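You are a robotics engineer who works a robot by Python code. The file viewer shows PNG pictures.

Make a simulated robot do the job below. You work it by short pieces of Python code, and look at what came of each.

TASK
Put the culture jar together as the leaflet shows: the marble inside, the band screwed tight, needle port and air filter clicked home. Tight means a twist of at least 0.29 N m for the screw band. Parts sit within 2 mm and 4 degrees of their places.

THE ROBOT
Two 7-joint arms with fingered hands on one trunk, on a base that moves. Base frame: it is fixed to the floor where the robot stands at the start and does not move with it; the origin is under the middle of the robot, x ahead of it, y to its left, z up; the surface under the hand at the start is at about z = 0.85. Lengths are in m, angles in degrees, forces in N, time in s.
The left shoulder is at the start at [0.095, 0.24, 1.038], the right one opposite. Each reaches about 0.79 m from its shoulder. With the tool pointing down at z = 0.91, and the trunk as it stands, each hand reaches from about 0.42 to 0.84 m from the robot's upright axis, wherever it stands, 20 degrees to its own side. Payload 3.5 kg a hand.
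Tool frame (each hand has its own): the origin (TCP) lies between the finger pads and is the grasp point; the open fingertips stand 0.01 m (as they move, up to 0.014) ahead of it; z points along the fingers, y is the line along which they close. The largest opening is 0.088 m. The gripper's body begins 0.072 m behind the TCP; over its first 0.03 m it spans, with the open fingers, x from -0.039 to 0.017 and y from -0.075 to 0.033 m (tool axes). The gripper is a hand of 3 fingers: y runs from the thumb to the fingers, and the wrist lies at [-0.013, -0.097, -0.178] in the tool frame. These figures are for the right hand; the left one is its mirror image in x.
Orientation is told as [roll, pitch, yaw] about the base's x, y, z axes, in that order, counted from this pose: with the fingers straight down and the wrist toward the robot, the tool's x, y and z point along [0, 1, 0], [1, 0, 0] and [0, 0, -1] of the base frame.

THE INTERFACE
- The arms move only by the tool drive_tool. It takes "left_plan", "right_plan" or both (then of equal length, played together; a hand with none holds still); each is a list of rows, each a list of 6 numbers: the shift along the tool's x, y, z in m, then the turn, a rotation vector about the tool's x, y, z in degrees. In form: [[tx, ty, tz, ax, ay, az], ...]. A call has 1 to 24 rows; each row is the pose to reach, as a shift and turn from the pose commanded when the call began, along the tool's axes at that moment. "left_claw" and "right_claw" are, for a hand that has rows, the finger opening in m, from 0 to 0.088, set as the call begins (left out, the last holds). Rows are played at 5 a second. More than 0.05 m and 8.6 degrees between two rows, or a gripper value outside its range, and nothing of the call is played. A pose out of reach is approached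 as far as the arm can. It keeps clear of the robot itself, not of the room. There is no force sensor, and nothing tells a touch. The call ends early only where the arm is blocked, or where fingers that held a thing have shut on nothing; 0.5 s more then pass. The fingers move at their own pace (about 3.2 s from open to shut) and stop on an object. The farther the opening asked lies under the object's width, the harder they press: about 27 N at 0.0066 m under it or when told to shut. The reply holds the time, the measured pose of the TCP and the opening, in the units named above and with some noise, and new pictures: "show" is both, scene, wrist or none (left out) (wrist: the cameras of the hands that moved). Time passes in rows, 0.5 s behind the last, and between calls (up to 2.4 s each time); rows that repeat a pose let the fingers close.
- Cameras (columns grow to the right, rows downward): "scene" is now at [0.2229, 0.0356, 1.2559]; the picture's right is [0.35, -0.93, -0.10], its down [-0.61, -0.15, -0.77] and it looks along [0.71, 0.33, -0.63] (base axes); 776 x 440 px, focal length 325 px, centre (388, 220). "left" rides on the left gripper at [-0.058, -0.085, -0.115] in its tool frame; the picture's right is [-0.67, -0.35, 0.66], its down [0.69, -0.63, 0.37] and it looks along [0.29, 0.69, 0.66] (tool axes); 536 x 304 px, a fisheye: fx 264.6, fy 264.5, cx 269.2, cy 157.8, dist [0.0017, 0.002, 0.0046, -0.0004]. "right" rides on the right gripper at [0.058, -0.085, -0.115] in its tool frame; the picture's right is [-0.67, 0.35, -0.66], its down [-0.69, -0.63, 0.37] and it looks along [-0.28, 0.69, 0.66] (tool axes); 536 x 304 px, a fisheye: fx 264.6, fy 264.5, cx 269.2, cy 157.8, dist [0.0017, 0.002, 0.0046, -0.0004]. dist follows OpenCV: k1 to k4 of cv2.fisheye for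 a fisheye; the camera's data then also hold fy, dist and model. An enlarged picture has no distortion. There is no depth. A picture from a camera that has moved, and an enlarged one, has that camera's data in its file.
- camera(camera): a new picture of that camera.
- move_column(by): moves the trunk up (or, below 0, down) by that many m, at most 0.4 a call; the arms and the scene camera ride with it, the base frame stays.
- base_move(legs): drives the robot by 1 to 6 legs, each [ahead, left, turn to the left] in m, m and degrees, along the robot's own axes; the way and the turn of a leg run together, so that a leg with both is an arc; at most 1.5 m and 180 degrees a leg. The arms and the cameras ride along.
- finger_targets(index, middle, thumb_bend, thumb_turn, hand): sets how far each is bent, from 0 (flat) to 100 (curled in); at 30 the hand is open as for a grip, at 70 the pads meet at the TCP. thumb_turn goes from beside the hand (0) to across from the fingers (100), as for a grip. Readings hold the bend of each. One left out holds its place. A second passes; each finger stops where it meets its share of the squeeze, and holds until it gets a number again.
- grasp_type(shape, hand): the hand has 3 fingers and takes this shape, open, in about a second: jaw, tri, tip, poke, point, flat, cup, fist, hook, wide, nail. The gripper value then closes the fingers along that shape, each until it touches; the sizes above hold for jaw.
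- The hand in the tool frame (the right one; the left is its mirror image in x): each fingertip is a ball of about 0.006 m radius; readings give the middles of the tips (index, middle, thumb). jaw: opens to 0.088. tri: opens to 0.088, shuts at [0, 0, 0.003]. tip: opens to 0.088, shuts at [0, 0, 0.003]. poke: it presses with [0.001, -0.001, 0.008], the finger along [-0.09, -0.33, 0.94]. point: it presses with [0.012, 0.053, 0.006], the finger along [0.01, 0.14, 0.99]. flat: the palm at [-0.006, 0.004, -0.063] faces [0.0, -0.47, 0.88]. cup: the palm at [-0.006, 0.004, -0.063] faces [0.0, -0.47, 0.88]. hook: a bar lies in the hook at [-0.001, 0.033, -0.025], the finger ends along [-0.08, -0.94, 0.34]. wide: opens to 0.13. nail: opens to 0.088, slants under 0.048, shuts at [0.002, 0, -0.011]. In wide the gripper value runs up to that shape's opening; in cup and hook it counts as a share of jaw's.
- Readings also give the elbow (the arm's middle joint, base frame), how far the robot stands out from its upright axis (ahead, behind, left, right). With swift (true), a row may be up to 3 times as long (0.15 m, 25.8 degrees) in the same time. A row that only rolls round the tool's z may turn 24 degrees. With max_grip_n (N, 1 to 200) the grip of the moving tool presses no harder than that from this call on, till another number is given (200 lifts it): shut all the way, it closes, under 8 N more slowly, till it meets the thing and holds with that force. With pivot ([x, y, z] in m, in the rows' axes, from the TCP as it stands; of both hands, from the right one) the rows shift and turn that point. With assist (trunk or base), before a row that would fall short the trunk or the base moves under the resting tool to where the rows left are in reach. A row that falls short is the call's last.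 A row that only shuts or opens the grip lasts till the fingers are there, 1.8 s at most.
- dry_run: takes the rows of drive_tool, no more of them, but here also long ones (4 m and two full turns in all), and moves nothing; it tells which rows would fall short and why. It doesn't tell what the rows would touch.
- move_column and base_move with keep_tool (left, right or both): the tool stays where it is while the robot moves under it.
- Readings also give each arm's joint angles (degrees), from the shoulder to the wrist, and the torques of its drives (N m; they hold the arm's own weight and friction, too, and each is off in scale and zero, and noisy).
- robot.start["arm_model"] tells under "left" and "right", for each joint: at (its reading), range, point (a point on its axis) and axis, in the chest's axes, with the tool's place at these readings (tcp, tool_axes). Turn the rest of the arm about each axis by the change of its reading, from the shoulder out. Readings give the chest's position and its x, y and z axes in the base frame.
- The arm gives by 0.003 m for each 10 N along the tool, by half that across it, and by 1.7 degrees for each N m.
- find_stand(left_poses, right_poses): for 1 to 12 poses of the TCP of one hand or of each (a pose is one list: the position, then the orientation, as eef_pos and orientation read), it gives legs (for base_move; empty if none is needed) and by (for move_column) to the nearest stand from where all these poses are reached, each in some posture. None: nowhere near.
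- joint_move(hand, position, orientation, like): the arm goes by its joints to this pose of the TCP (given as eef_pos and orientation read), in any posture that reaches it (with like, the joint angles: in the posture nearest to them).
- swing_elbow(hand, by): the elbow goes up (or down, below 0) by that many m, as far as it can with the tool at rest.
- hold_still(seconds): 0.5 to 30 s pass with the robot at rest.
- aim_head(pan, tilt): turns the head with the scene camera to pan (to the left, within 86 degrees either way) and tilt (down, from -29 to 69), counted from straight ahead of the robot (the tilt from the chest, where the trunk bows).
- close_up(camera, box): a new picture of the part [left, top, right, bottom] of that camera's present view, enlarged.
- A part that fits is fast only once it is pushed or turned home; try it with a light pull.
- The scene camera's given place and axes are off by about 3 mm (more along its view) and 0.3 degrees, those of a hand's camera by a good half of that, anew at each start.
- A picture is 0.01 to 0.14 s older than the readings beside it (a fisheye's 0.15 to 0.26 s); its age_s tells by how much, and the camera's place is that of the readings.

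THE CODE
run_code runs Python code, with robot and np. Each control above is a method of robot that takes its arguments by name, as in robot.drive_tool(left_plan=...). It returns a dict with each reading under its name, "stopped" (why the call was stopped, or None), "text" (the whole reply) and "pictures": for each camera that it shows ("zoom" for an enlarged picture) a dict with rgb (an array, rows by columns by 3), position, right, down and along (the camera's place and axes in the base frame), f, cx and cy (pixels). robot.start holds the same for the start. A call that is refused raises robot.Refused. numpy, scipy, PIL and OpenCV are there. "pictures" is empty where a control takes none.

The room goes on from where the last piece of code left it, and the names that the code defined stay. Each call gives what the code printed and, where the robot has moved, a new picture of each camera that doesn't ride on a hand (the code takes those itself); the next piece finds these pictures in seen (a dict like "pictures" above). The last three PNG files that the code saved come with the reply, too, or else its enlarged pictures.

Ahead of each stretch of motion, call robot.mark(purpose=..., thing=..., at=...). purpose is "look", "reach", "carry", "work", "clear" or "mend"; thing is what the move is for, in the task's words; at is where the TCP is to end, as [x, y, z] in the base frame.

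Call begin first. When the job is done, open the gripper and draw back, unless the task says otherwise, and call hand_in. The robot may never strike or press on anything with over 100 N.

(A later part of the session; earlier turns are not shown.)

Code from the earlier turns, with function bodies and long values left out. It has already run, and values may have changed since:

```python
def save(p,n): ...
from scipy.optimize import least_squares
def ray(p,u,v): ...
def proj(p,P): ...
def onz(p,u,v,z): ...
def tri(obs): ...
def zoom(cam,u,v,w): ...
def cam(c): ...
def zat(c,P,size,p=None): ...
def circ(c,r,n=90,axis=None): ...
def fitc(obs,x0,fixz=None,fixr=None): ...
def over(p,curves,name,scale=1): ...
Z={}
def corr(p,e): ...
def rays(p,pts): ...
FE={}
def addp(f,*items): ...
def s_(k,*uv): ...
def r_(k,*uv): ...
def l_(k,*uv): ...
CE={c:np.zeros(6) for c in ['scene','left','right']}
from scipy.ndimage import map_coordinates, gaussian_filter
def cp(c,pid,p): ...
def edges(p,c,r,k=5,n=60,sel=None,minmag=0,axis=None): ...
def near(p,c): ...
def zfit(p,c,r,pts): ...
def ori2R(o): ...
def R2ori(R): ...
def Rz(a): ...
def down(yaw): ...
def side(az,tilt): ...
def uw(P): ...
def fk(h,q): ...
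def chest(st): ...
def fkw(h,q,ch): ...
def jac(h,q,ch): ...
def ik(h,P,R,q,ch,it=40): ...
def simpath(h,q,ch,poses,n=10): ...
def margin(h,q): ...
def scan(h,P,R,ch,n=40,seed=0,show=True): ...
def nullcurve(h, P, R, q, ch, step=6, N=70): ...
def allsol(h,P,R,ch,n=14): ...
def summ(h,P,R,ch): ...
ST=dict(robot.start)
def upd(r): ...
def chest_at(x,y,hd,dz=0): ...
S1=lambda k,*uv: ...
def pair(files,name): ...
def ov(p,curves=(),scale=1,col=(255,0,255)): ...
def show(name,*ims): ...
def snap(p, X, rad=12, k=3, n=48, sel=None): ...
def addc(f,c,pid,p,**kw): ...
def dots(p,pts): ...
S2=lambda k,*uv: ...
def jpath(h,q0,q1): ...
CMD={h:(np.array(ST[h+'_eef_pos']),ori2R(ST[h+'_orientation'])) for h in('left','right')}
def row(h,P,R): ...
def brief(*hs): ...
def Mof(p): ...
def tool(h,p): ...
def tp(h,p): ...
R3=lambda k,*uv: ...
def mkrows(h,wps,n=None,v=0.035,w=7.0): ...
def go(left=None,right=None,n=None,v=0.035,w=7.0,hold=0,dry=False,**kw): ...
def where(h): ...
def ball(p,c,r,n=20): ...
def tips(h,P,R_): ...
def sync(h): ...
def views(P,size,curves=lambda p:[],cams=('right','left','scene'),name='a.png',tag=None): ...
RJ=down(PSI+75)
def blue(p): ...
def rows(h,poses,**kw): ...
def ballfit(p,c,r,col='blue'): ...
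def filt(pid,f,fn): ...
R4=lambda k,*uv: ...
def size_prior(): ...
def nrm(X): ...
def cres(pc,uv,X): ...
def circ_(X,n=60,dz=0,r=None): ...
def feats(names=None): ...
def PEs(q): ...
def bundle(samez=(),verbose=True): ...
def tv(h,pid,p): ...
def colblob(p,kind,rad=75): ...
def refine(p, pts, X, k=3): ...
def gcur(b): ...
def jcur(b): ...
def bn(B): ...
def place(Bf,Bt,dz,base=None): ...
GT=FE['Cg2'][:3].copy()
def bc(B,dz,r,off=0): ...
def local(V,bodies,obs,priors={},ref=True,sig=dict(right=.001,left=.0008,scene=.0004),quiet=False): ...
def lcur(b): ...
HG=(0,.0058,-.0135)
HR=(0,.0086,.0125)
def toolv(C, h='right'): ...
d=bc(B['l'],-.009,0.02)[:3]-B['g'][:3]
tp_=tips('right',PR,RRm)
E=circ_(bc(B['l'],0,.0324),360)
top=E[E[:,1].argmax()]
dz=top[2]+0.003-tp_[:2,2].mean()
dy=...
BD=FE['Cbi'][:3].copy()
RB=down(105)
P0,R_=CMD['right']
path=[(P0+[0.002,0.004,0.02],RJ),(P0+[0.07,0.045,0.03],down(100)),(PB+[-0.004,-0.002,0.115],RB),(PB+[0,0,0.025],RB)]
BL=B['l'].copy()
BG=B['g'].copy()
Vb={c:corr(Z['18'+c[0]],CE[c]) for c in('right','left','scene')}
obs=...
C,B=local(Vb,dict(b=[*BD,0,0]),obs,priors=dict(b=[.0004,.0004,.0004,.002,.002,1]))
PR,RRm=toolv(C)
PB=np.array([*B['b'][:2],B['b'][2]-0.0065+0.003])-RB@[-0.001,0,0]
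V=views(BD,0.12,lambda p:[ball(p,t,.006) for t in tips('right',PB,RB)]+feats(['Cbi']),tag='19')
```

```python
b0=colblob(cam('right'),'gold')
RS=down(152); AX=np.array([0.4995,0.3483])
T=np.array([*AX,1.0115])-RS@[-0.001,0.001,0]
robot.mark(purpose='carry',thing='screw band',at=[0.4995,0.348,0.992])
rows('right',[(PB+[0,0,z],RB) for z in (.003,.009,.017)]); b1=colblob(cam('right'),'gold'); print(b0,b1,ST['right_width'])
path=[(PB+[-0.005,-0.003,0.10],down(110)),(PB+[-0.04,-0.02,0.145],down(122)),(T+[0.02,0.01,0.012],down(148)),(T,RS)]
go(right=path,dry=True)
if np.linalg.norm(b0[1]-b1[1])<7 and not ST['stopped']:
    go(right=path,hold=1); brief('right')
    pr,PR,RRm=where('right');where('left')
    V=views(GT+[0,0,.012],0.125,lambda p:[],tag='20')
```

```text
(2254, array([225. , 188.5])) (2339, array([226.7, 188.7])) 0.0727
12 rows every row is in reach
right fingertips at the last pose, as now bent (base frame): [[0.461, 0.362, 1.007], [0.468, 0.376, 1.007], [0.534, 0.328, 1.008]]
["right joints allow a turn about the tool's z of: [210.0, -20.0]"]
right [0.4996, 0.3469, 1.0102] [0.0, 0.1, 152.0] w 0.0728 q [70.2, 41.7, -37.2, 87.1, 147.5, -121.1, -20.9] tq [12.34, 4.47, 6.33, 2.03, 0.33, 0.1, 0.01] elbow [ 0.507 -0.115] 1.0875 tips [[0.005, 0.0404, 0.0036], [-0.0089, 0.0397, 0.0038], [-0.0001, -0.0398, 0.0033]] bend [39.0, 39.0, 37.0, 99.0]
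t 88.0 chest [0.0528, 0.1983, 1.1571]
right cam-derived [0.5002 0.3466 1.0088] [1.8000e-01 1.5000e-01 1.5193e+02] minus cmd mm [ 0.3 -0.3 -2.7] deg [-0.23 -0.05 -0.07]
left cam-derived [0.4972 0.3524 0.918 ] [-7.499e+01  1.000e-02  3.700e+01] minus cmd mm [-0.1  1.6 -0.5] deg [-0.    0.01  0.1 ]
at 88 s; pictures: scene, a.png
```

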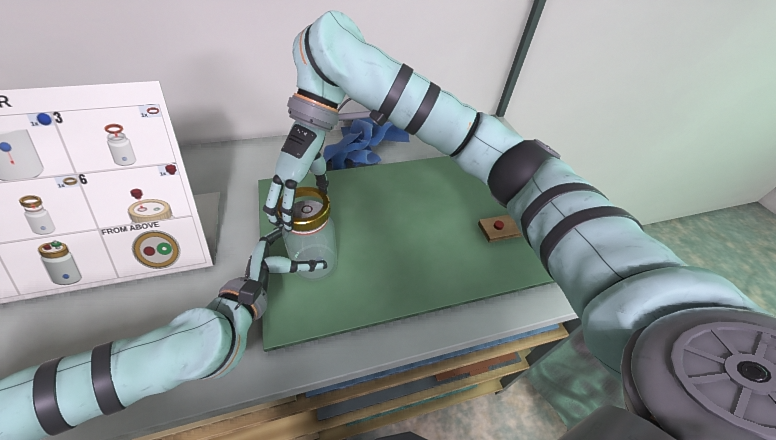

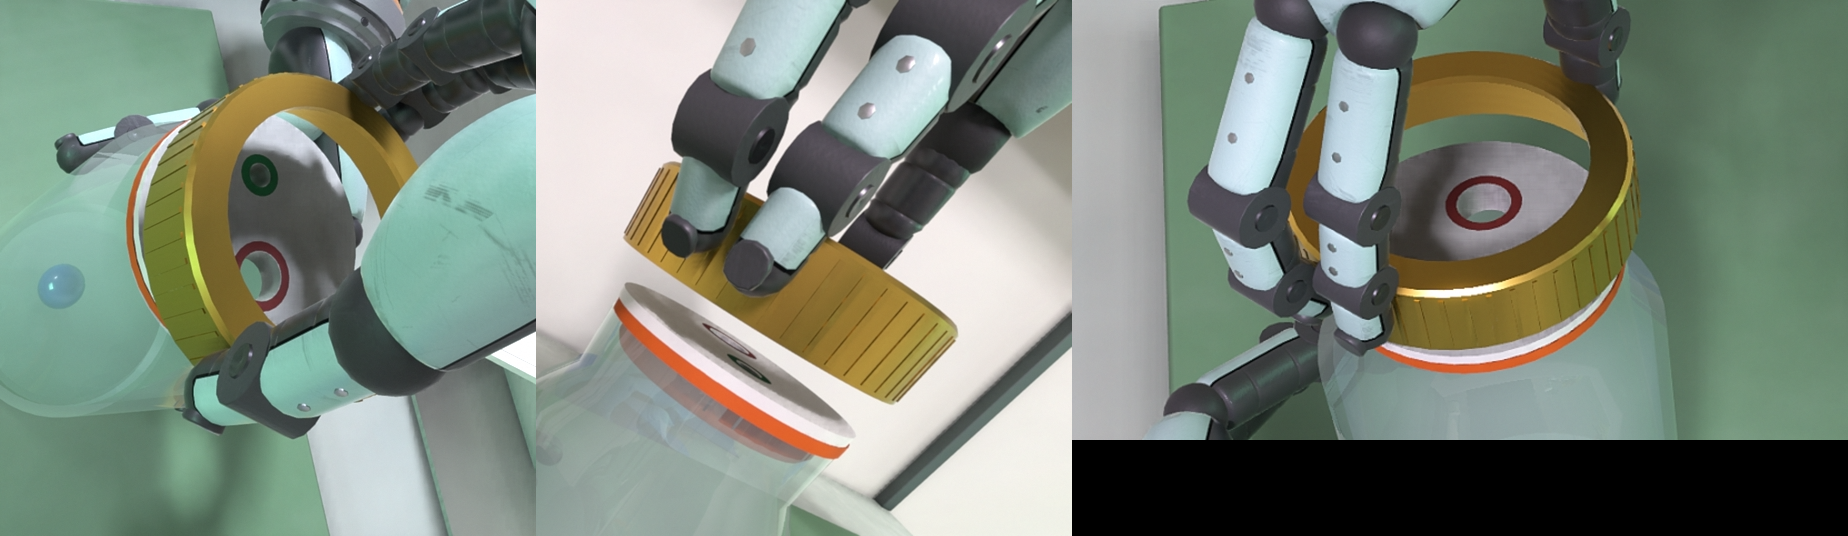

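```python
def bobs(RBo,HB): return [('right','b',(0,.0278),[(228,215),(235,165),(258,124),(300,105),(345,117),(385,152),(234,270),(252,315)]),
('right','b',(-HB,RBo),[(143,225),(150,180),(152,285),(180,345)]),
('scene','b',(0,.0278),[(345,87),(410,75),(480,85),(530,120),(535,140)][:3]+[(519,170),(490,220),(440,251),(380,262),(335,259)]),
('scene','b',(-HB,RBo),[(340,346),(390,349),(450,338),(510,303),(552,252)]),
('left','b',(-HB,RBo),[(88,234),(125,264),(170,294),(230,332),(290,369),(335,394),(358,403)]),
('left','b',(-.001,RBo),[(130,163),(320,253),(370,286),(410,319),(422,335)]),
('right','l',HG,[(241,172),(257,154),(277,176),(261,196)]),
('right','l',HR,[(260,241),(289,276),(268,310)]),
('scene','l',HR,[(374,205),(414,176),(450,200),(409,230)]),
('left','l',(0,.0324),[(89,284),(130,294),(180,320),(240,359),(290,402),(320,434)]),
('left','g',(-.003,.0323),[(79,314),(110,349),(160,387),(220,425),(270,452),(300,459)]),
('scene','g',(-.003,.0323),[(330,361),(390,373),(460,362),(520,324)]),
('right','g',(-.003,.0323),[(127,225),(134,180),(160,140),(135,280),(152,318)])]
for RBo,HB in[(.0370,.018),(.0375,.018),(.0375,.0172)]:
    C,B=local(V,dict(b=[*AX,1.0125,0,0],l=BL,g=BG),bobs(RBo,HB),priors=dict(l=[.0005,.0005,.0005,.005,.005,.02],g=[.0005,.0005,.0005,.005,.005,1]))
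def bcur(b): return [circ_(bc(b,*a),50) for a in[(0,.0278),(-.001,RBo),(-HB,RBo)]]
show('a.png',*[ov(C[c],bcur(B['b'])+lcur(B['l'])[:1]+lcur(B['l'])[4:]) for c in C])
PR,RRm=toolv(C); print(PR,PR-CMD['right'][0])
```

```text
right b (0, 0.0278) 8 rms px 3.8 mean 0.3
   right b (-0.018, 0.037) 4 rms px 1.0 mean -0.4
   scene b (0, 0.0278) 8 rms px 7.4 mean 5.9
   scene b (-0.018, 0.037) 5 rms px 1.4 mean 0.7
   left b (-0.018, 0.037) 7 rms px 4.4 mean 2.0
   left b (-0.001, 0.037) 5 rms px 1.5 mean -0.2
   right l (0, 0.0058, -0.0135) 4 rms px 0.7 mean -0.3
   right l (0, 0.0086, 0.0125) 3 rms px 2.1 mean -1.5
   scene l (0, 0.0086, 0.0125) 4 rms px 4.2 mean 0.0
   left l (0, 0.0324) 6 rms px 2.4 mean -1.3
   left g (-0.003, 0.0323) 6 rms px 0.8 mean 0.2
   scene g (-0.003, 0.0323) 4 rms px 2.2 mean -1.6
   right g (-0.003, 0.0323) 5 rms px 2.6 mean 1.3
right cam shift mm [1.7 0.5 3.7]
left cam shift mm [ 4.3 -1.7 -1.8]
scene cam shift mm [0.2 0.3 0.1]
b [0.5006 0.3514 1.0135] tilt,yaw deg [ 2.23  0.45 -0.  ]
l [0.4975 0.3483 0.99  ] tilt,yaw deg [0.46 0.18 6.69]
g [0.4992 0.3481 0.9868] tilt,yaw deg [-0.2  -0.36  0.  ]
   right b (0, 0.0278) 8 rms px 4.0 mean 1.0
   right b (-0.018, 0.0375) 4 rms px 1.2 mean -0.7
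   scene b (0, 0.0278) 8 rms px 8.3 mean 6.6
   scene b (-0.018, 0.0375) 5 rms px 1.5 mean 0.5
   left b (-0.018, 0.0375) 7 rms px 4.2 mean 2.0
   left b (-0.001, 0.0375) 5 rms px 1.6 mean -0.0
   right l (0, 0.0058, -0.0135) 4 rms px 0.8 mean -0.2
   right l (0, 0.0086, 0.0125) 3 rms px 1.7 mean -1.2
   scene l (0, 0.0086, 0.0125) 4 rms px 3.6 mean -0.0
   left l (0, 0.0324) 6 rms px 2.3 mean -1.1
   left g (-0.003, 0.0323) 6 rms px 0.6 mean 0.2
   scene g (-0.003, 0.0323) 4 rms px 2.3 mean -1.6
   right g (-0.003, 0.0323) 5 rms px 2.5 mean 1.2
right cam shift mm [2.1 0.2 4.5]
left cam shift mm [ 3.2 -1.3 -1.6]
scene cam shift mm [0.1 0.3 0.1]
b [0.5007 0.3517 1.0137] tilt,yaw deg [ 2.4   0.38 -0.  ]
l [0.4977 0.3484 0.99  ] tilt,yaw deg [0.43 0.24 6.52]
g [0.4992 0.3481 0.9866] tilt,yaw deg [-0.09 -0.36  0.  ]
   right b (0, 0.0278) 8 rms px 4.7 mean -0.3
   right b (-0.0172, 0.0375) 4 rms px 1.1 mean -0.3
   scene b (0, 0.0278) 8 rms px 6.4 mean 3.5
   scene b (-0.0172, 0.0375) 5 rms px 1.3 mean 0.5
   left b (-0.0172, 0.0375) 7 rms px 2.5 mean 0.4
   left b (-0.001, 0.0375) 5 rms px 1.1 mean 0.0
   right l (0, 0.0058, -0.0135) 4 rms px 0.8 mean -0.2
   right l (0, 0.0086, 0.0125) 3 rms px 1.2 mean -0.8
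   scene l (0, 0.0086, 0.0125) 4 rms px 5.1 mean 0.3
   left l (0, 0.0324) 6 rms px 2.6 mean -1.5
   left g (-0.003, 0.0323) 6 rms px 1.0 mean 0.2
   scene g (-0.003, 0.0323) 4 rms px 1.9 mean -1.5
   right g (-0.003, 0.0323) 5 rms px 3.1 mean 1.6
right cam shift mm [1.7 0.3 4.3]
left cam shift mm [ 5.8 -2.  -2.2]
scene cam shift mm [0.1 0.2 0.1]
b [0.5003 0.3512 1.0142] tilt,yaw deg [ 0.63 -1.57  0.  ]
l [0.4973 0.3483 0.9899] tilt,yaw deg [0.56 0.15 5.91]
g [0.4993 0.3482 0.9868] tilt,yaw deg [-0.36 -0.34  0.  ]
[0.50194527 0.34694807 1.01314238] [2.03179019e-03 4.85921647e-07 1.64238369e-03]
at 88 s; pictures: a.png
```

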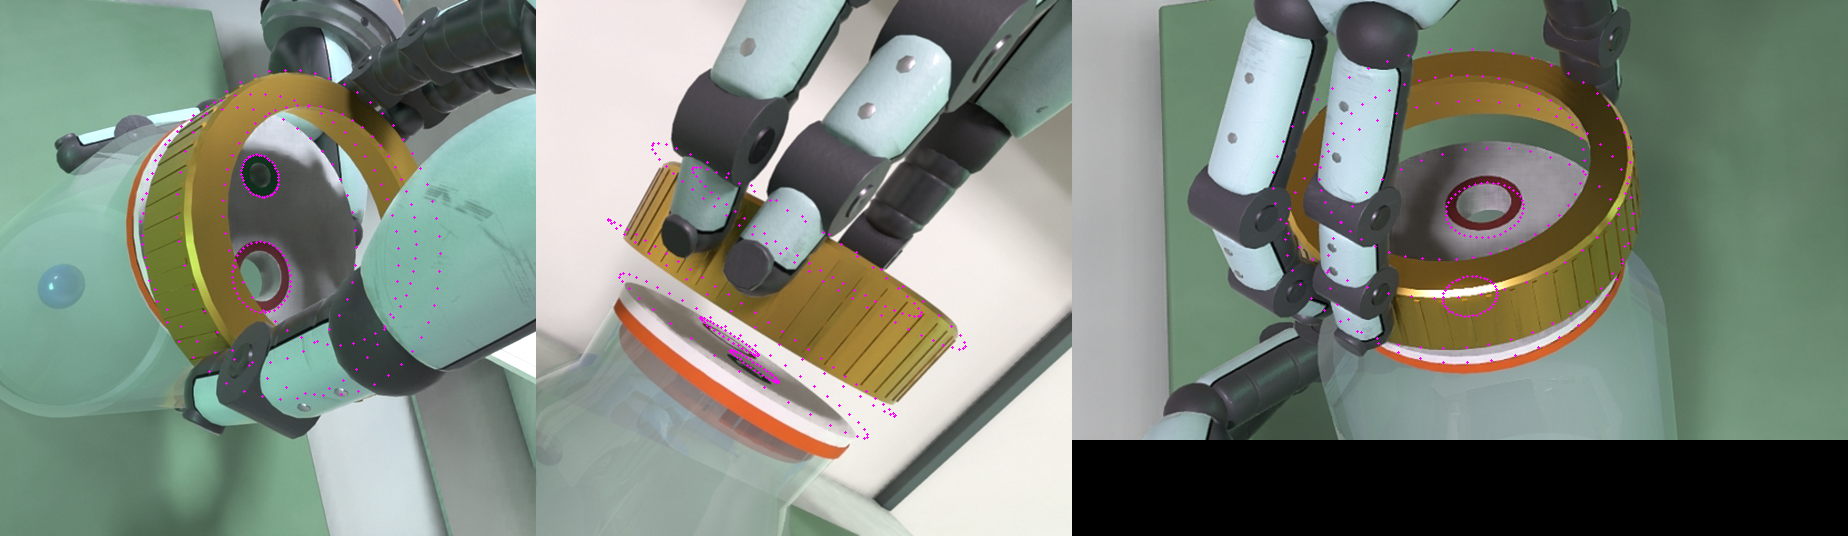

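```python
def cres2(pc,uv,X,mode=None):
    d=rays(pc,uv); N=nrm(X)
    if mode=='side':
        m=np.cross(d,N); m/=np.linalg.norm(m,axis=1)[:,None]; w=X[:3]-pc['position']
        return (np.abs(m@w)-X[3])/np.linalg.norm(w)
    Cc=circ_(X,240); v=Cc-pc['position']; dist=np.linalg.norm(v,axis=1); v/=dist[:,None]
    a=v; b=np.roll(v,-1,0); ab=b-a
    t=np.clip(((d[:,None]-a)*ab).sum(2)/(ab*ab).sum(1),0,1); e=d[:,None]-(a+t[...,None]*ab); D=np.linalg.norm(e,axis=2)
    if mode:
        front=((Cc-X[:3])*(-v)).sum(1)/X[3]
        D=D+((front<-0.08) if mode=='near' else (front>0.08))*1.0
    j=D.argmin(1); i=np.arange(len(d))
    return D[i,j]*np.sign((e[i,j]*np.cross(a[j],b[j])).sum(1))
def local(V,bodies,obs,priors={},ref=True,sig=dict(right=.001,left=.0005,scene=.0003),quiet=False,free={}):
    cams=list(V); names=list(bodies); b0={n:np.r_[bodies[n],np.zeros(6-len(bodies[n]))] for n in names}; fk_=list(free); nb=6*len(cams)+6*len(names)
    obs=[(o+(None,))[:5] for o in obs]
    def un(x): return {c:corr(V[c],x[6*i:6*i+6]) for i,c in enumerate(cams)},{n:x[6*len(cams)+6*i:6*len(cams)+6*i+6] for i,n in enumerate(names)},dict(zip(fk_,x[nb:]))
    def cc(B,F,n,cr): return bc(B[n],*[F[a] if isinstance(a,str) else a for a in cr])
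    def res(x,rep=False):
        C,B,F=un(x); o=[x[6*i:6*i+6]/np.array([sig[c]]*3+[.001]*3) for i,c in enumerate(cams)]
        for n in names: o.append((B[n]-b0[n])/np.array(priors.get(n,[.05,.05,.05,.3,.3,3])))
        o.append(np.array([(F[k]-free[k])/.001 for k in fk_]))
        for c,n,cr,pts,mode in obs:
            e=cres2(C[c],pts,cc(B,F,n,cr),mode)*V[c]['f']; e2=np.sign(e)*np.sqrt(2*2.25*(np.sqrt(1+e*e/2.25)-1)); o.append(e2*min(1,np.sqrt(8/len(e))))
            if rep: print('  ',c,n,cr,mode,len(e),'rms px %.1f'%np.sqrt((e**2).mean()),'mean %.1f'%e.mean())
        return np.concatenate(o)
    x=np.r_[np.zeros(6*len(cams)),np.concatenate([b0[n] for n in names]),[free[k] for k in fk_]]
    x=least_squares(res,x,x_scale=.001,diff_step=None,max_nfev=40).x
    if ref:
        C,B,F=un(x); obs=[(c,n,cr,refine(C[c],pts,cc(B,F,n,cr),2.5) if m!='side' else pts,m) for c,n,cr,pts,m in obs]
        x=least_squares(res,x,x_scale=.001,max_nfev=40).x
    res(x,not quiet); C,B,F=un(x)
    for i,c in enumerate(cams): print(c,'cam shift mm',((C[c]['position']-V[c]['position'])*1000).round(1))
    for n in names: print(n,B[n][:3].round(4),'tilt,yaw deg',np.degrees(B[n][3:]).round(2))
    if F: print({k:round(float(v),4) for k,v in F.items()}); B.update(F)
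    return C,B
obs=[('right','b',(0,.0278),[(228,215),(235,165),(258,124),(300,105),(345,117),(385,152),(234,270),(252,315)]),
('right','b',('H','R'),[(143,225),(150,180),(152,285),(180,345)],'near'),
('scene','b',(0,.0278),[(345,87),(410,75),(480,85),(519,170),(490,220),(440,251),(380,262),(335,259)]),
('scene','b',('H','R'),[(340,346),(390,349),(450,338),(510,303),(552,252)],'near'),
('left','b',('H','R'),[(125,264),(170,294),(230,332),(290,369),(335,394)],'near'),
('left','b',(0,'R'),[(93,226),(108,200),(124,172),(364,396),(390,369),(416,342)],'side'),
('right','l',HG,[(241,172),(257,154),(277,176),(261,196)]),
('right','l',HR,[(260,241),(289,276),(268,310)]),
('scene','l',HR,[(374,205),(414,176),(450,200),(409,230)]),
('left','l',(0,.0324),[(130,294),(180,320),(240,359),(290,402)],'far'),
('left','g',(-.003,.0323),[(110,349),(160,387),(220,425),(270,452)],'near'),
('left','g',(0,.0323),[(80,308),(308,452)],'side'),
('scene','g',(-.003,.0323),[(330,361),(390,373),(460,362),(520,324)],'near'),
('right','g',(-.003,.0323),[(127,225),(134,180),(135,280),(152,318)],'near')]
PRI=dict(l=[.0005,.0005,.0005,.005,.005,.02],g=[.0005,.0005,.0005,.005,.005,1])
C,B=local(V,dict(b=[*AX,1.0125,0,0],l=BL,g=BG),obs,priors=PRI,free=dict(H=-.018,R=.037))
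RBo,HB=B['R'],-B['H']
show('a.png',*[ov(C[c],bcur(B['b'])+lcur(B['l'])[:1]+lcur(B['l'])[4:]) for c in C])
PR,RRm=toolv(C); print(PR,PR-CMD['right'][0])
```

```text
right b (0, 0.0278) None 8 rms px 4.1 mean -1.4
   right b ('H', 'R') near 4 rms px 0.8 mean 0.5
   scene b (0, 0.0278) None 8 rms px 5.0 mean 3.2
   scene b ('H', 'R') near 5 rms px 5.8 mean 4.7
   left b ('H', 'R') near 5 rms px 1.6 mean -1.3
   left b (0, 'R') side 6 rms px 1.9 mean -1.7
   right l (0, 0.0058, -0.0135) None 4 rms px 1.5 mean -0.6
   right l (0, 0.0086, 0.0125) None 3 rms px 4.2 mean -2.7
   scene l (0, 0.0086, 0.0125) None 4 rms px 3.7 mean -0.1
   left l (0, 0.0324) far 4 rms px 1.7 mean -0.6
   left g (-0.003, 0.0323) near 4 rms px 1.0 mean 1.0
   left g (0, 0.0323) side 2 rms px 1.7 mean 0.6
   scene g (-0.003, 0.0323) near 4 rms px 3.6 mean -3.0
   right g (-0.003, 0.0323) near 4 rms px 2.1 mean 0.3
right cam shift mm [1.9 1.  1.5]
left cam shift mm [-0.8  0.2 -0.6]
scene cam shift mm [0.3 0.2 0.2]
b [0.5019 0.3504 1.0132] tilt,yaw deg [ 1.19 -0.46  0.  ]
l [0.4987 0.3479 0.9902] tilt,yaw deg [ 0.17 -0.2   7.2 ]
g [0.4999 0.3477 0.9866] tilt,yaw deg [-0.12 -0.17  0.  ]
{'H': -0.0155, 'R': 0.037}
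[0.50213133 0.34772387 1.01036756] [ 0.00221785  0.00077629 -0.00113244]
at 88 s; pictures: a.png
```

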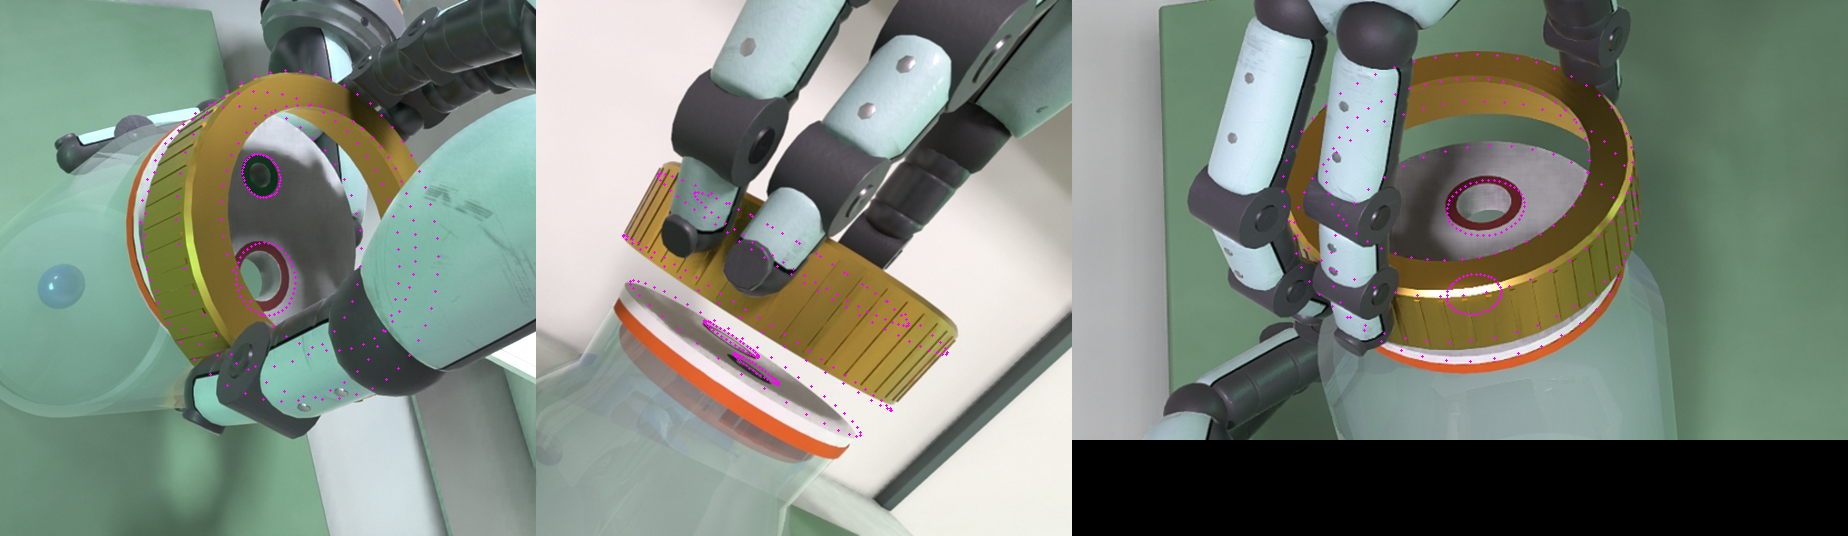

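```python
V2=views(GT+[0,0,.012],0.125,lambda p:[],tag='21')
for c in V2: print(c,np.abs(gaussian_filter(V2[c]['rgb'].astype(float)-V[c]['rgb'],(1,1,0))).max(),V2[c]['position']-V[c]['position'],V2[c]['f'],V2[c]['cx'],V2[c]['cy'])
o1=[o for o in obs if o[1]!='b']
C,B=local(V,dict(l=BL,g=BG),o1,priors=PRI)
o2=[o for o in obs if o[1]=='b']
C2,B2=local(C,dict(b=[*AX,1.0145,0,0]),o2,free=dict(H=-.018,R=.037))
RBo,HB=B2['R'],-B2['H']
show('a.png',ov(C2['right'],bcur(B2['b']),2)[100:800,200:900],ov(C2['scene'],bcur(B2['b']),2)[60:780,400:1200])
show('b.png',ov(C2['left'],bcur(B2['b']),2))
```

```text
right 18.06450868928212 [0. 0. 0.] 650.3 354.2 92.5
left 25.28341453940397 [0. 0. 0.] 507.3 15.4 452.5
scene 2.228337529360767 [0. 0. 0.] 2168.1 951.3 273.3
   right l (0, 0.0058, -0.0135) None 4 rms px 0.7 mean -0.6
   right l (0, 0.0086, 0.0125) None 3 rms px 1.1 mean -0.8
   scene l (0, 0.0086, 0.0125) None 4 rms px 0.6 mean -0.5
   left l (0, 0.0324) far 4 rms px 1.6 mean 0.5
   left g (-0.003, 0.0323) near 4 rms px 0.5 mean 0.1
   left g (0, 0.0323) side 2 rms px 0.8 mean -0.6
   scene g (-0.003, 0.0323) near 4 rms px 0.2 mean 0.1
   right g (-0.003, 0.0323) near 4 rms px 1.2 mean -0.3
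right cam shift mm [2.8 1.8 2.1]
left cam shift mm [-0.1  0.5 -0.3]
scene cam shift mm [ 0.1 -0.1 -0. ]
l [0.4991 0.348  0.9901] tilt,yaw deg [ 0.15 -0.21  4.47]
g [0.4993 0.3481 0.9869] tilt,yaw deg [ 0.08 -0.3   0.  ]
   right b (0, 0.0278) None 8 rms px 2.9 mean 0.6
   right b ('H', 'R') near 4 rms px 1.2 mean 0.2
   scene b (0, 0.0278) None 8 rms px 4.0 mean 1.9
   scene b ('H', 'R') near 5 rms px 2.5 mean -0.4
   left b ('H', 'R') near 5 rms px 0.5 mean -0.2
   left b (0, 'R') side 6 rms px 0.2 mean -0.1
right cam shift mm [-2.7 -0.7 -0.2]
left cam shift mm [-0.4 -1.  -1. ]
scene cam shift mm [0.4 0.4 0.4]
b [0.5013 0.3501 1.0155] tilt,yaw deg [0.42 0.13 0.  ]
{'H': -0.0177, 'R': 0.0363}
at 88 s; pictures: a.png, b.png
```

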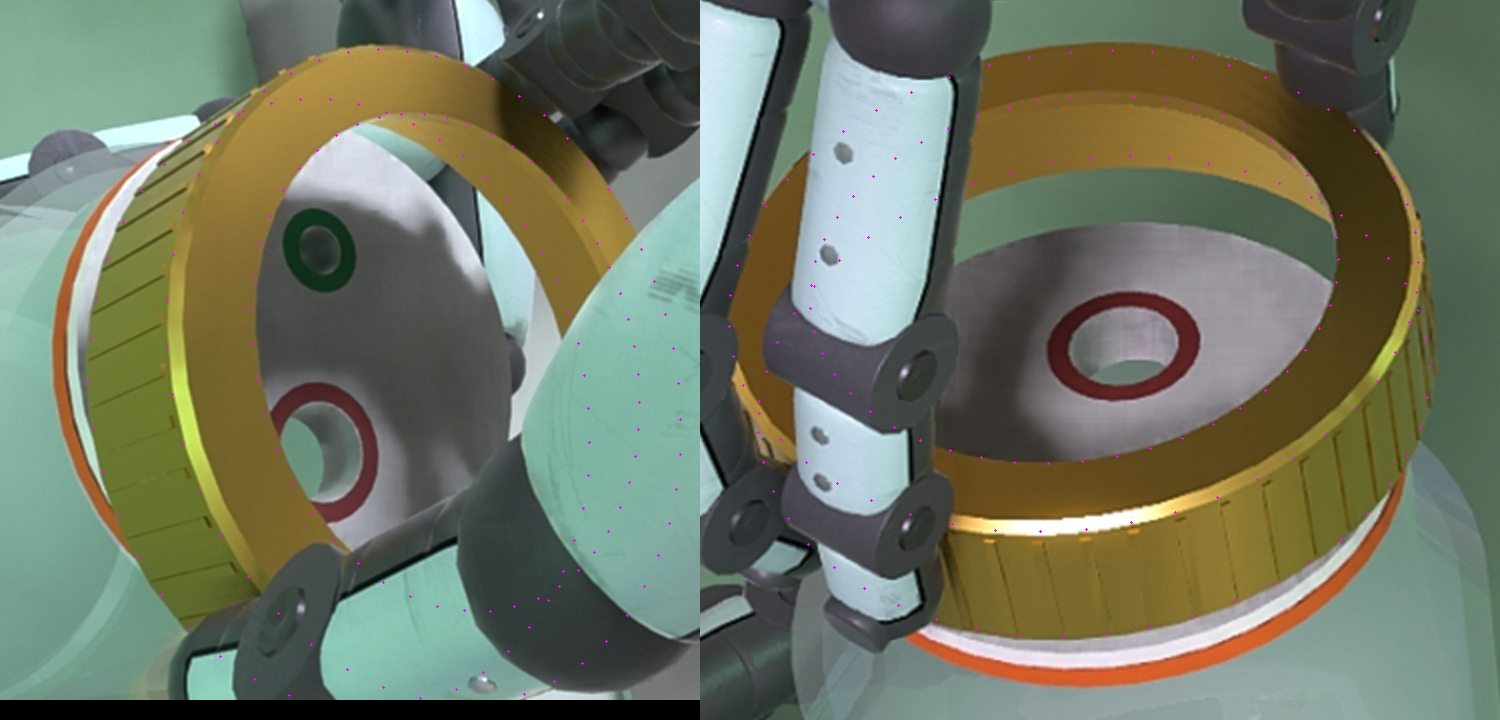

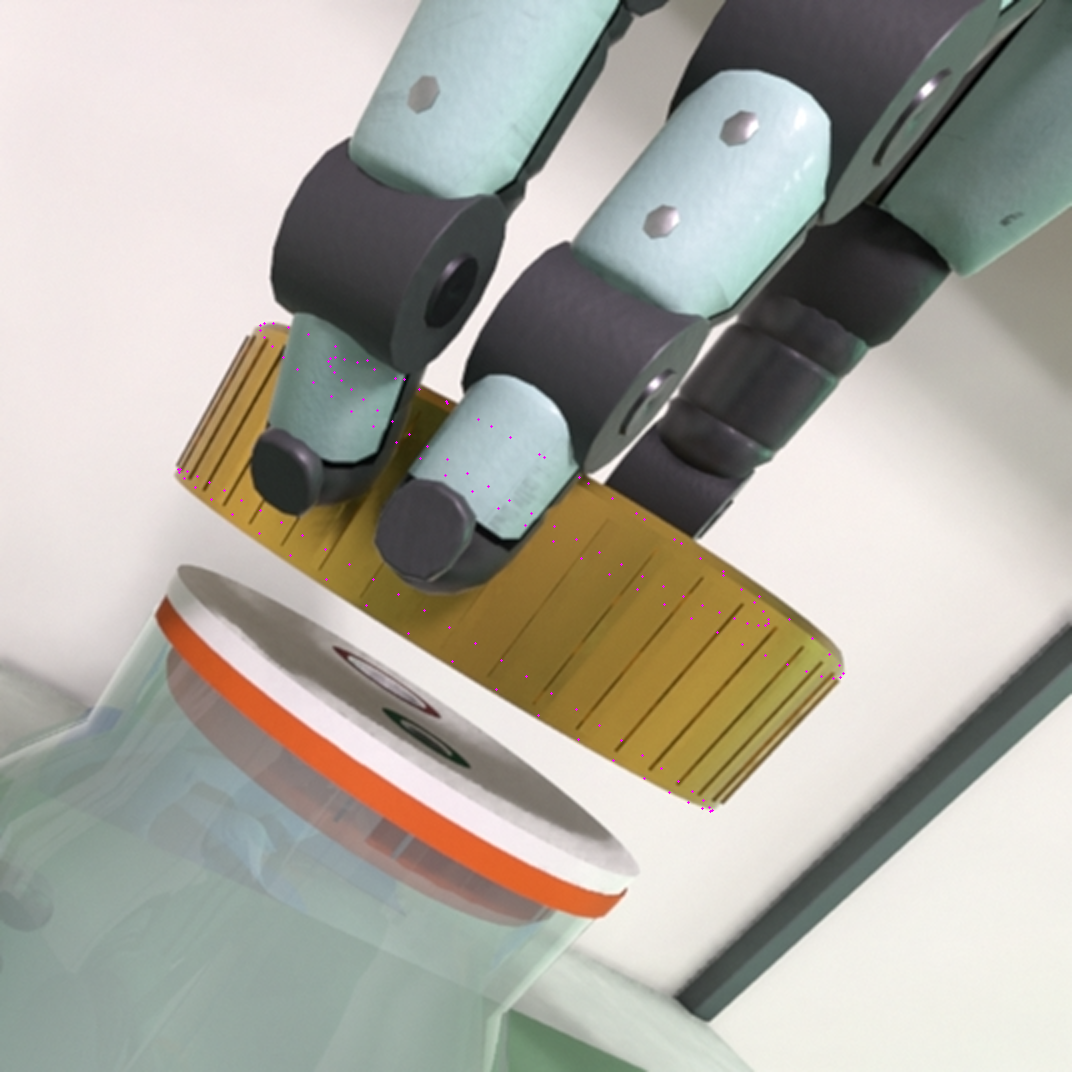

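```python
upd(robot.hold_still(seconds=0.5)); brief('right'); where('right')
V=views(GT+[0,0,.012],0.105,lambda p:[],tag='21')
```

```text
right [0.4997, 0.347, 1.0102] [0.1, 0.0, 152.0] w 0.0728 q [70.3, 41.7, -37.3, 87.0, 147.6, -121.1, -20.9] tq [11.98, 4.86, 6.6, 2.18, 0.32, 0.16, 0.06] elbow [ 0.507 -0.115] 1.0875 tips [[0.005, 0.0404, 0.0036], [-0.0089, 0.0397, 0.0038], [-0.0001, -0.0398, 0.0033]] bend [39.0, 39.0, 37.0, 99.0]
t 88.5 chest [0.0528, 0.1984, 1.1571]
right cam-derived [0.5003 0.3468 1.0088] [2.9000e-01 7.0000e-02 1.5192e+02] minus cmd mm [ 0.3 -0.1 -2.7] deg [-0.28  0.07 -0.08]
at 89 s; pictures: scene, a.png
```

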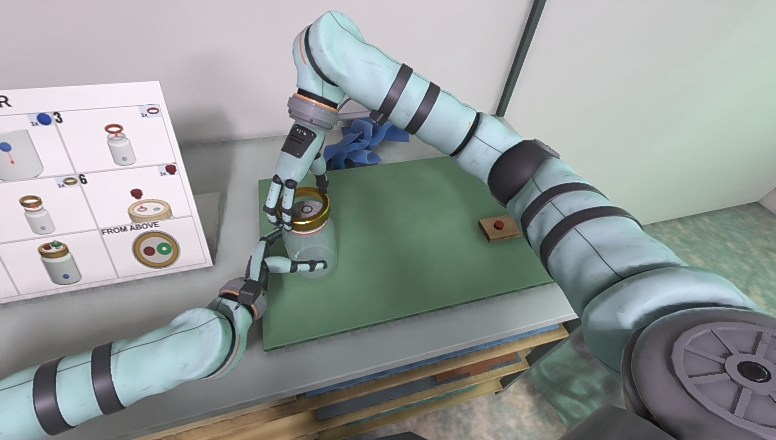

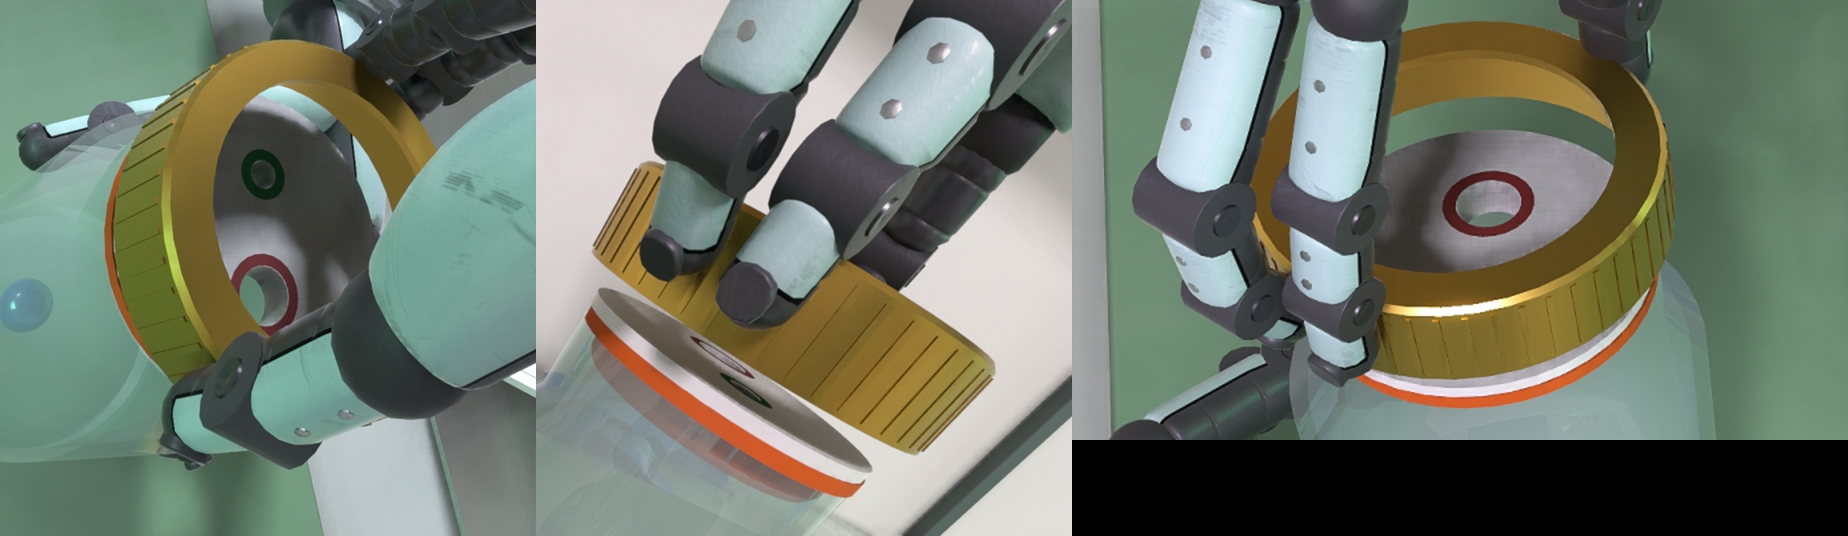

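```python
obs=[('right','b',(0,.0278),[(213,210),(222,148),(250,101),(300,80),(355,96),(400,140),(220,275),(245,328)]),
('right','b',('H','R'),[(112,225),(120,290),(140,345),(168,383)],'near'),
('scene','b',(0,.0278),[(335,63),(410,50),(490,64),(544,165),(510,223),(450,260),(380,273),(320,268)]),
('scene','b',('H','R'),[(320,376),(380,380),(450,369),(530,327),(580,268)],'near'),
('left','b',('H','R'),[(100,284),(150,315),(230,364),(300,408),(360,444)],'near'),
('left','b',(0,'R'),[(62,240),(80,209),(100,173),(392,443),(422,412),(452,381)],'side'),
('right','l',HG,[(241,171),(260,149),(284,177),(266,200)]),
('right','l',HR,[(262,254),(298,297),(275,336),(234,272)]),
('scene','l',HR,[(370,207),(420,171),(462,201),(412,236)]),
('scene','l',(0,.0324),[(340,147),(420,129),(490,136),(530,153)],'far'),
('left','l',(0,.0324),[(110,299),(170,335),(240,381),(300,428)],'far'),
('left','g',(-.003,.0323),[(85,364),(140,407),(210,453),(280,491)],'near'),
('left','g',(0,.0323),[(51,315),(322,488)],'side'),
('scene','g',(-.003,.0323),[(320,396),(390,408),(470,395),(545,347)],'near'),
('right','g',(-.003,.0323),[(105,230),(112,180),(113,295),(132,340)],'near')]
C,B=local(V,dict(b=[*AX,1.0135,0,0],l=BL,g=BG),obs,priors=PRI,free=dict(H=-.018,R=.037))
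RBo,HB=B['R'],-B['H']
show('a.png',*[ov(C[c],bcur(B['b'])+lcur(B['l'])[:1]+lcur(B['l'])[4:]) for c in C])
PR,RRm=toolv(C); print(PR,PR-CMD['right'][0],RRm.T@(B['b'][:3]-PR))
```

```text
right b (0, 0.0278) None 8 rms px 3.3 mean 0.7
   right b ('H', 'R') near 4 rms px 0.6 mean 0.2
   scene b (0, 0.0278) None 8 rms px 2.0 mean 1.2
   scene b ('H', 'R') near 5 rms px 4.6 mean -0.5
   left b ('H', 'R') near 5 rms px 1.0 mean -0.3
   left b (0, 'R') side 6 rms px 0.4 mean -0.2
   right l (0, 0.0058, -0.0135) None 4 rms px 0.6 mean -0.5
   right l (0, 0.0086, 0.0125) None 4 rms px 0.9 mean -0.7
   scene l (0, 0.0086, 0.0125) None 4 rms px 0.6 mean -0.3
   scene l (0, 0.0324) far 4 rms px 2.7 mean 0.2
   left l (0, 0.0324) far 4 rms px 1.7 mean 0.2
   left g (-0.003, 0.0323) near 4 rms px 0.4 mean 0.3
   left g (0, 0.0323) side 2 rms px 1.2 mean 0.1
   scene g (-0.003, 0.0323) near 4 rms px 1.3 mean -0.7
   right g (-0.003, 0.0323) near 4 rms px 1.1 mean -0.3
right cam shift mm [-0.6 -0.   0.3]
left cam shift mm [-0.1  0.2 -0.3]
scene cam shift mm [ 0.2 -0.1  0. ]
b [0.501  0.3491 1.0136] tilt,yaw deg [0.34 0.42 0.  ]
l [0.4994 0.3483 0.9903] tilt,yaw deg [ 0.33 -0.19  4.45]
g [0.4995 0.3482 0.987 ] tilt,yaw deg [-0.01 -0.21  0.  ]
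{'H': -0.017, 'R': 0.0371}
[0.49966003 0.3468159  1.00909284] [-0.00025344 -0.00013168 -0.00240716] [-0.0026631  -0.00010816 -0.00454894]
at 89 s; pictures: a.png
```

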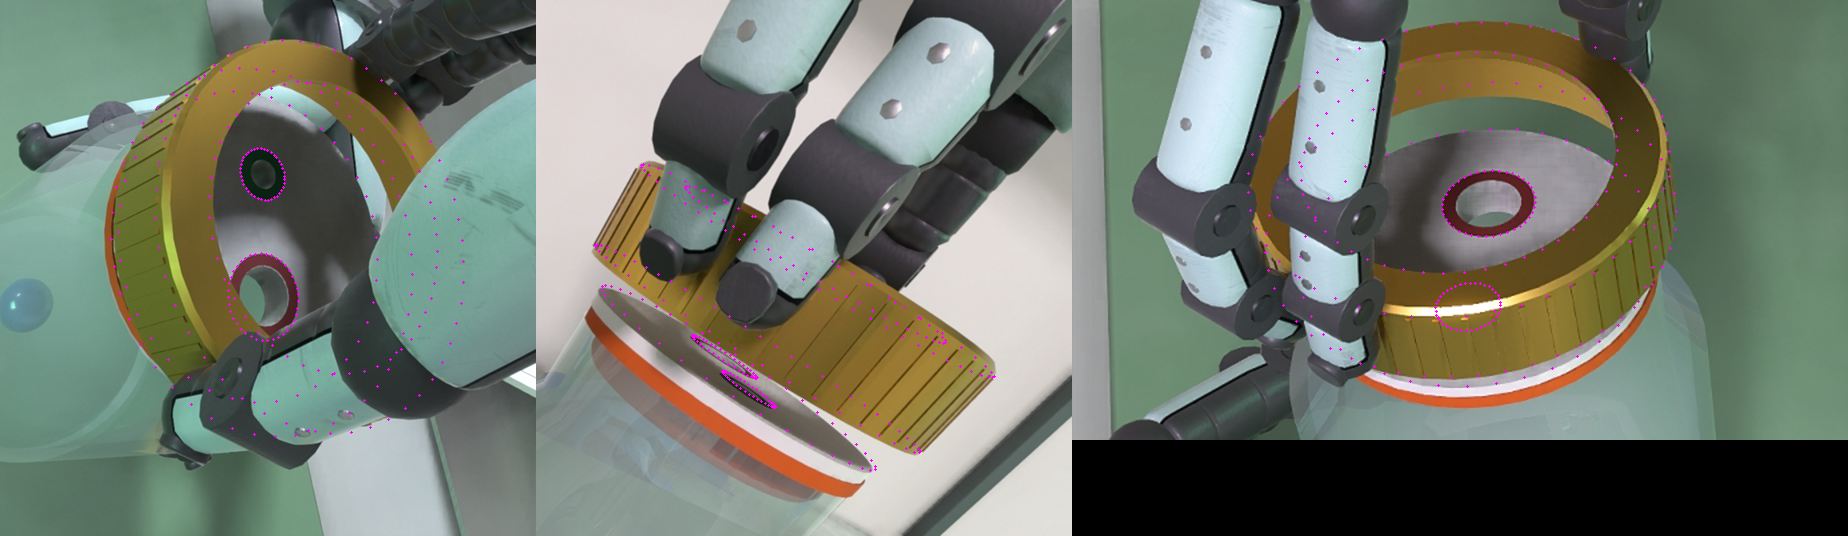

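```python
CMD['right']=(PR.copy(),RS); BB=B['b'].copy(); BL=B['l'].copy(); BG=B['g'].copy()
AX=np.array([0.4994,0.3483]); BOFF=RS.T@(BB[:3]-PR); print(BOFF)
def bandpose(z,yaw): R_=down(yaw); return np.array([*AX,z])-R_@BOFF,R_
robot.mark(purpose='carry',thing='screw band',at=bandpose(0.996,152)[0].round(3).tolist())
rows('right',[bandpose(z,152) for z in (1.011,1.008,1.005,1.002,1.0005,1.000)]); brief('right'); where('right')
Bp=np.array([*AX,1.0,0,0,0])
V=views(GT+[0,0,.003],0.105,lambda p:bcur(Bp),tag='22')
```

```text
[-0.00268493 -0.00010577 -0.00453615]
right [0.4968, 0.3472, 0.9977] [0.1, 0.0, 152.0] w 0.0729 q [68.6, 41.2, -37.2, 87.8, 145.7, -120.2, -21.6] tq [11.46, 4.38, 5.98, 2.33, 0.34, 0.15, 0.04] elbow [ 0.502 -0.116] 1.0789 tips [[0.0051, 0.0389, 0.0043], [-0.0089, 0.0397, 0.0038], [0.0, -0.041, 0.0031]] bend [39.0, 39.0, 37.0, 98.0]
t 89.9 chest [0.0528, 0.1983, 1.1571]
right cam-derived [0.4966 0.3463 0.9964] [8.0000e-02 1.2000e-01 1.5196e+02] minus cmd mm [-1.5  0.3  1. ] deg [-0.12 -0.07 -0.04]
at 90 s; pictures: scene, a.png
```

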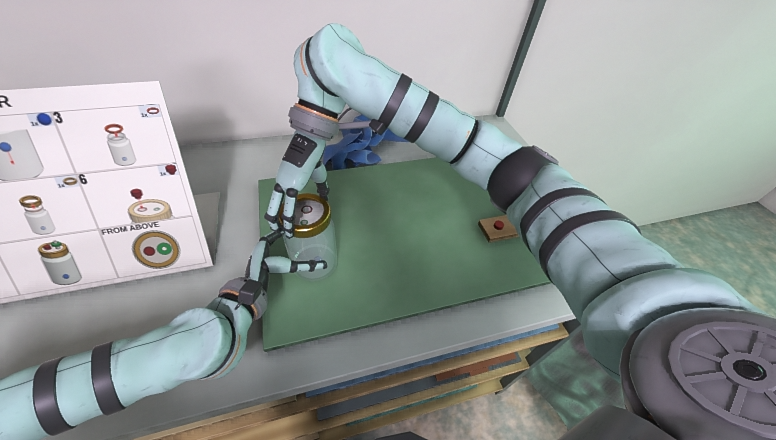

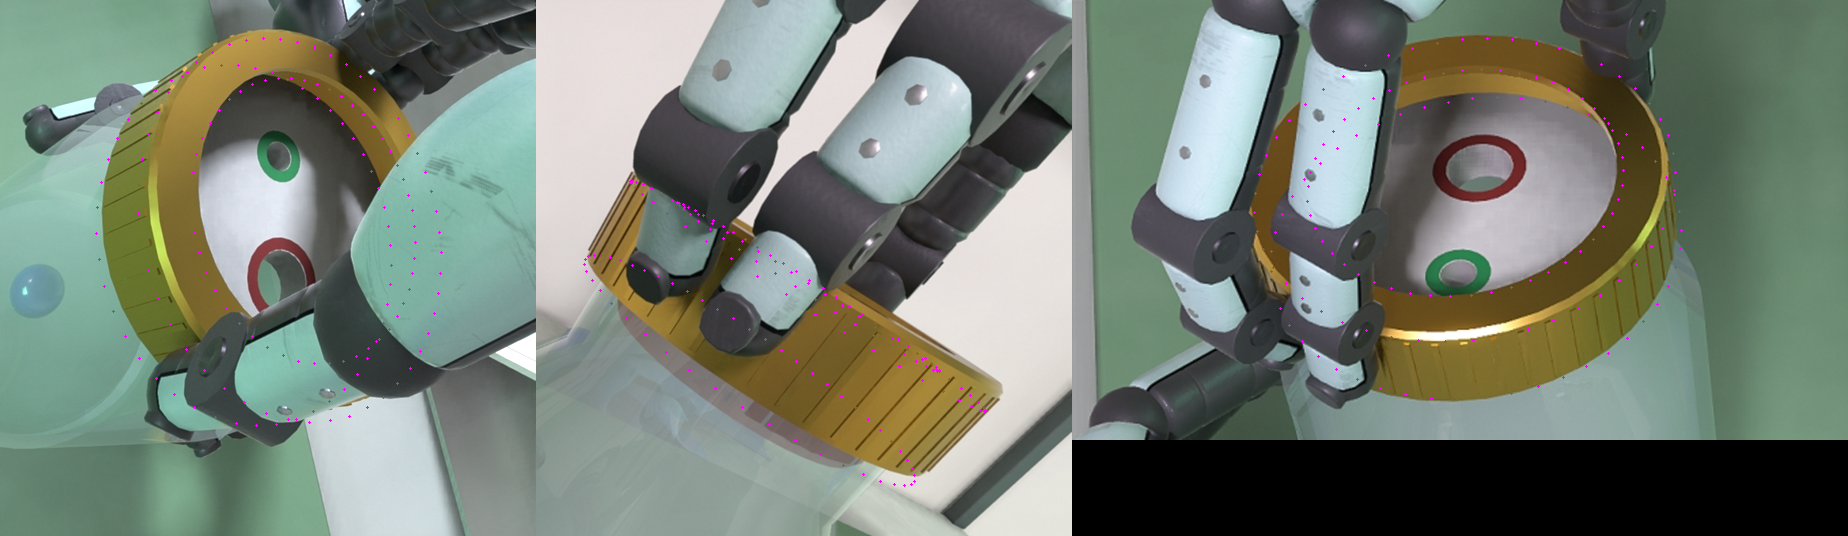

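```python
AX=np.array([0.4997,0.3481])
rows('right',[bandpose(z,152) for z in (0.998,0.996,0.9945,0.9945)]); brief('right','left'); where('right')
Bp=np.array([*AX,0.9945,0,0,0])
V=views(GT+[0,0,.003],0.105,lambda p:bcur(Bp),tag='23')
```

```text
right [0.4982, 0.3464, 0.9932] [0.1, -0.2, 152.0] w 0.0727 q [68.1, 40.9, -37.1, 87.5, 145.2, -120.1, -22.2] tq [10.38, 3.67, 5.41, 2.95, 0.17, 0.22, 0.07] elbow [ 0.501 -0.116] 1.0763 tips [[0.0051, 0.0389, 0.0043], [-0.0088, 0.0391, 0.0032], [0.0, -0.041, 0.0031]] bend [39.0, 40.0, 37.0, 98.0]
left [0.4974, 0.3527, 0.9192] [-75.0, 0.0, 37.1] w 0.0774 q [64.2, 36.3, -83.1, 107.8, 141.3, 47.3, -16.5] tq [11.54, 2.69, 5.31, 2.45, -0.3, -0.08, -0.04] elbow [0.339 0.568] 1.0264 tips [[-0.0048, 0.0443, 0.0029], [0.0102, 0.0429, 0.0035], [-0.0002, -0.0448, 0.003]] bend [35.0, 36.0, 34.0, 98.0]
t 90.7 chest [0.0526, 0.1981, 1.1572]
right cam-derived [0.4967 0.3463 0.9942] [1.3000e-01 2.0000e-02 1.5201e+02] minus cmd mm [-1.7  0.5  4.3] deg [-0.12  0.04  0.01]
at 91 s; pictures: scene, a.png
```

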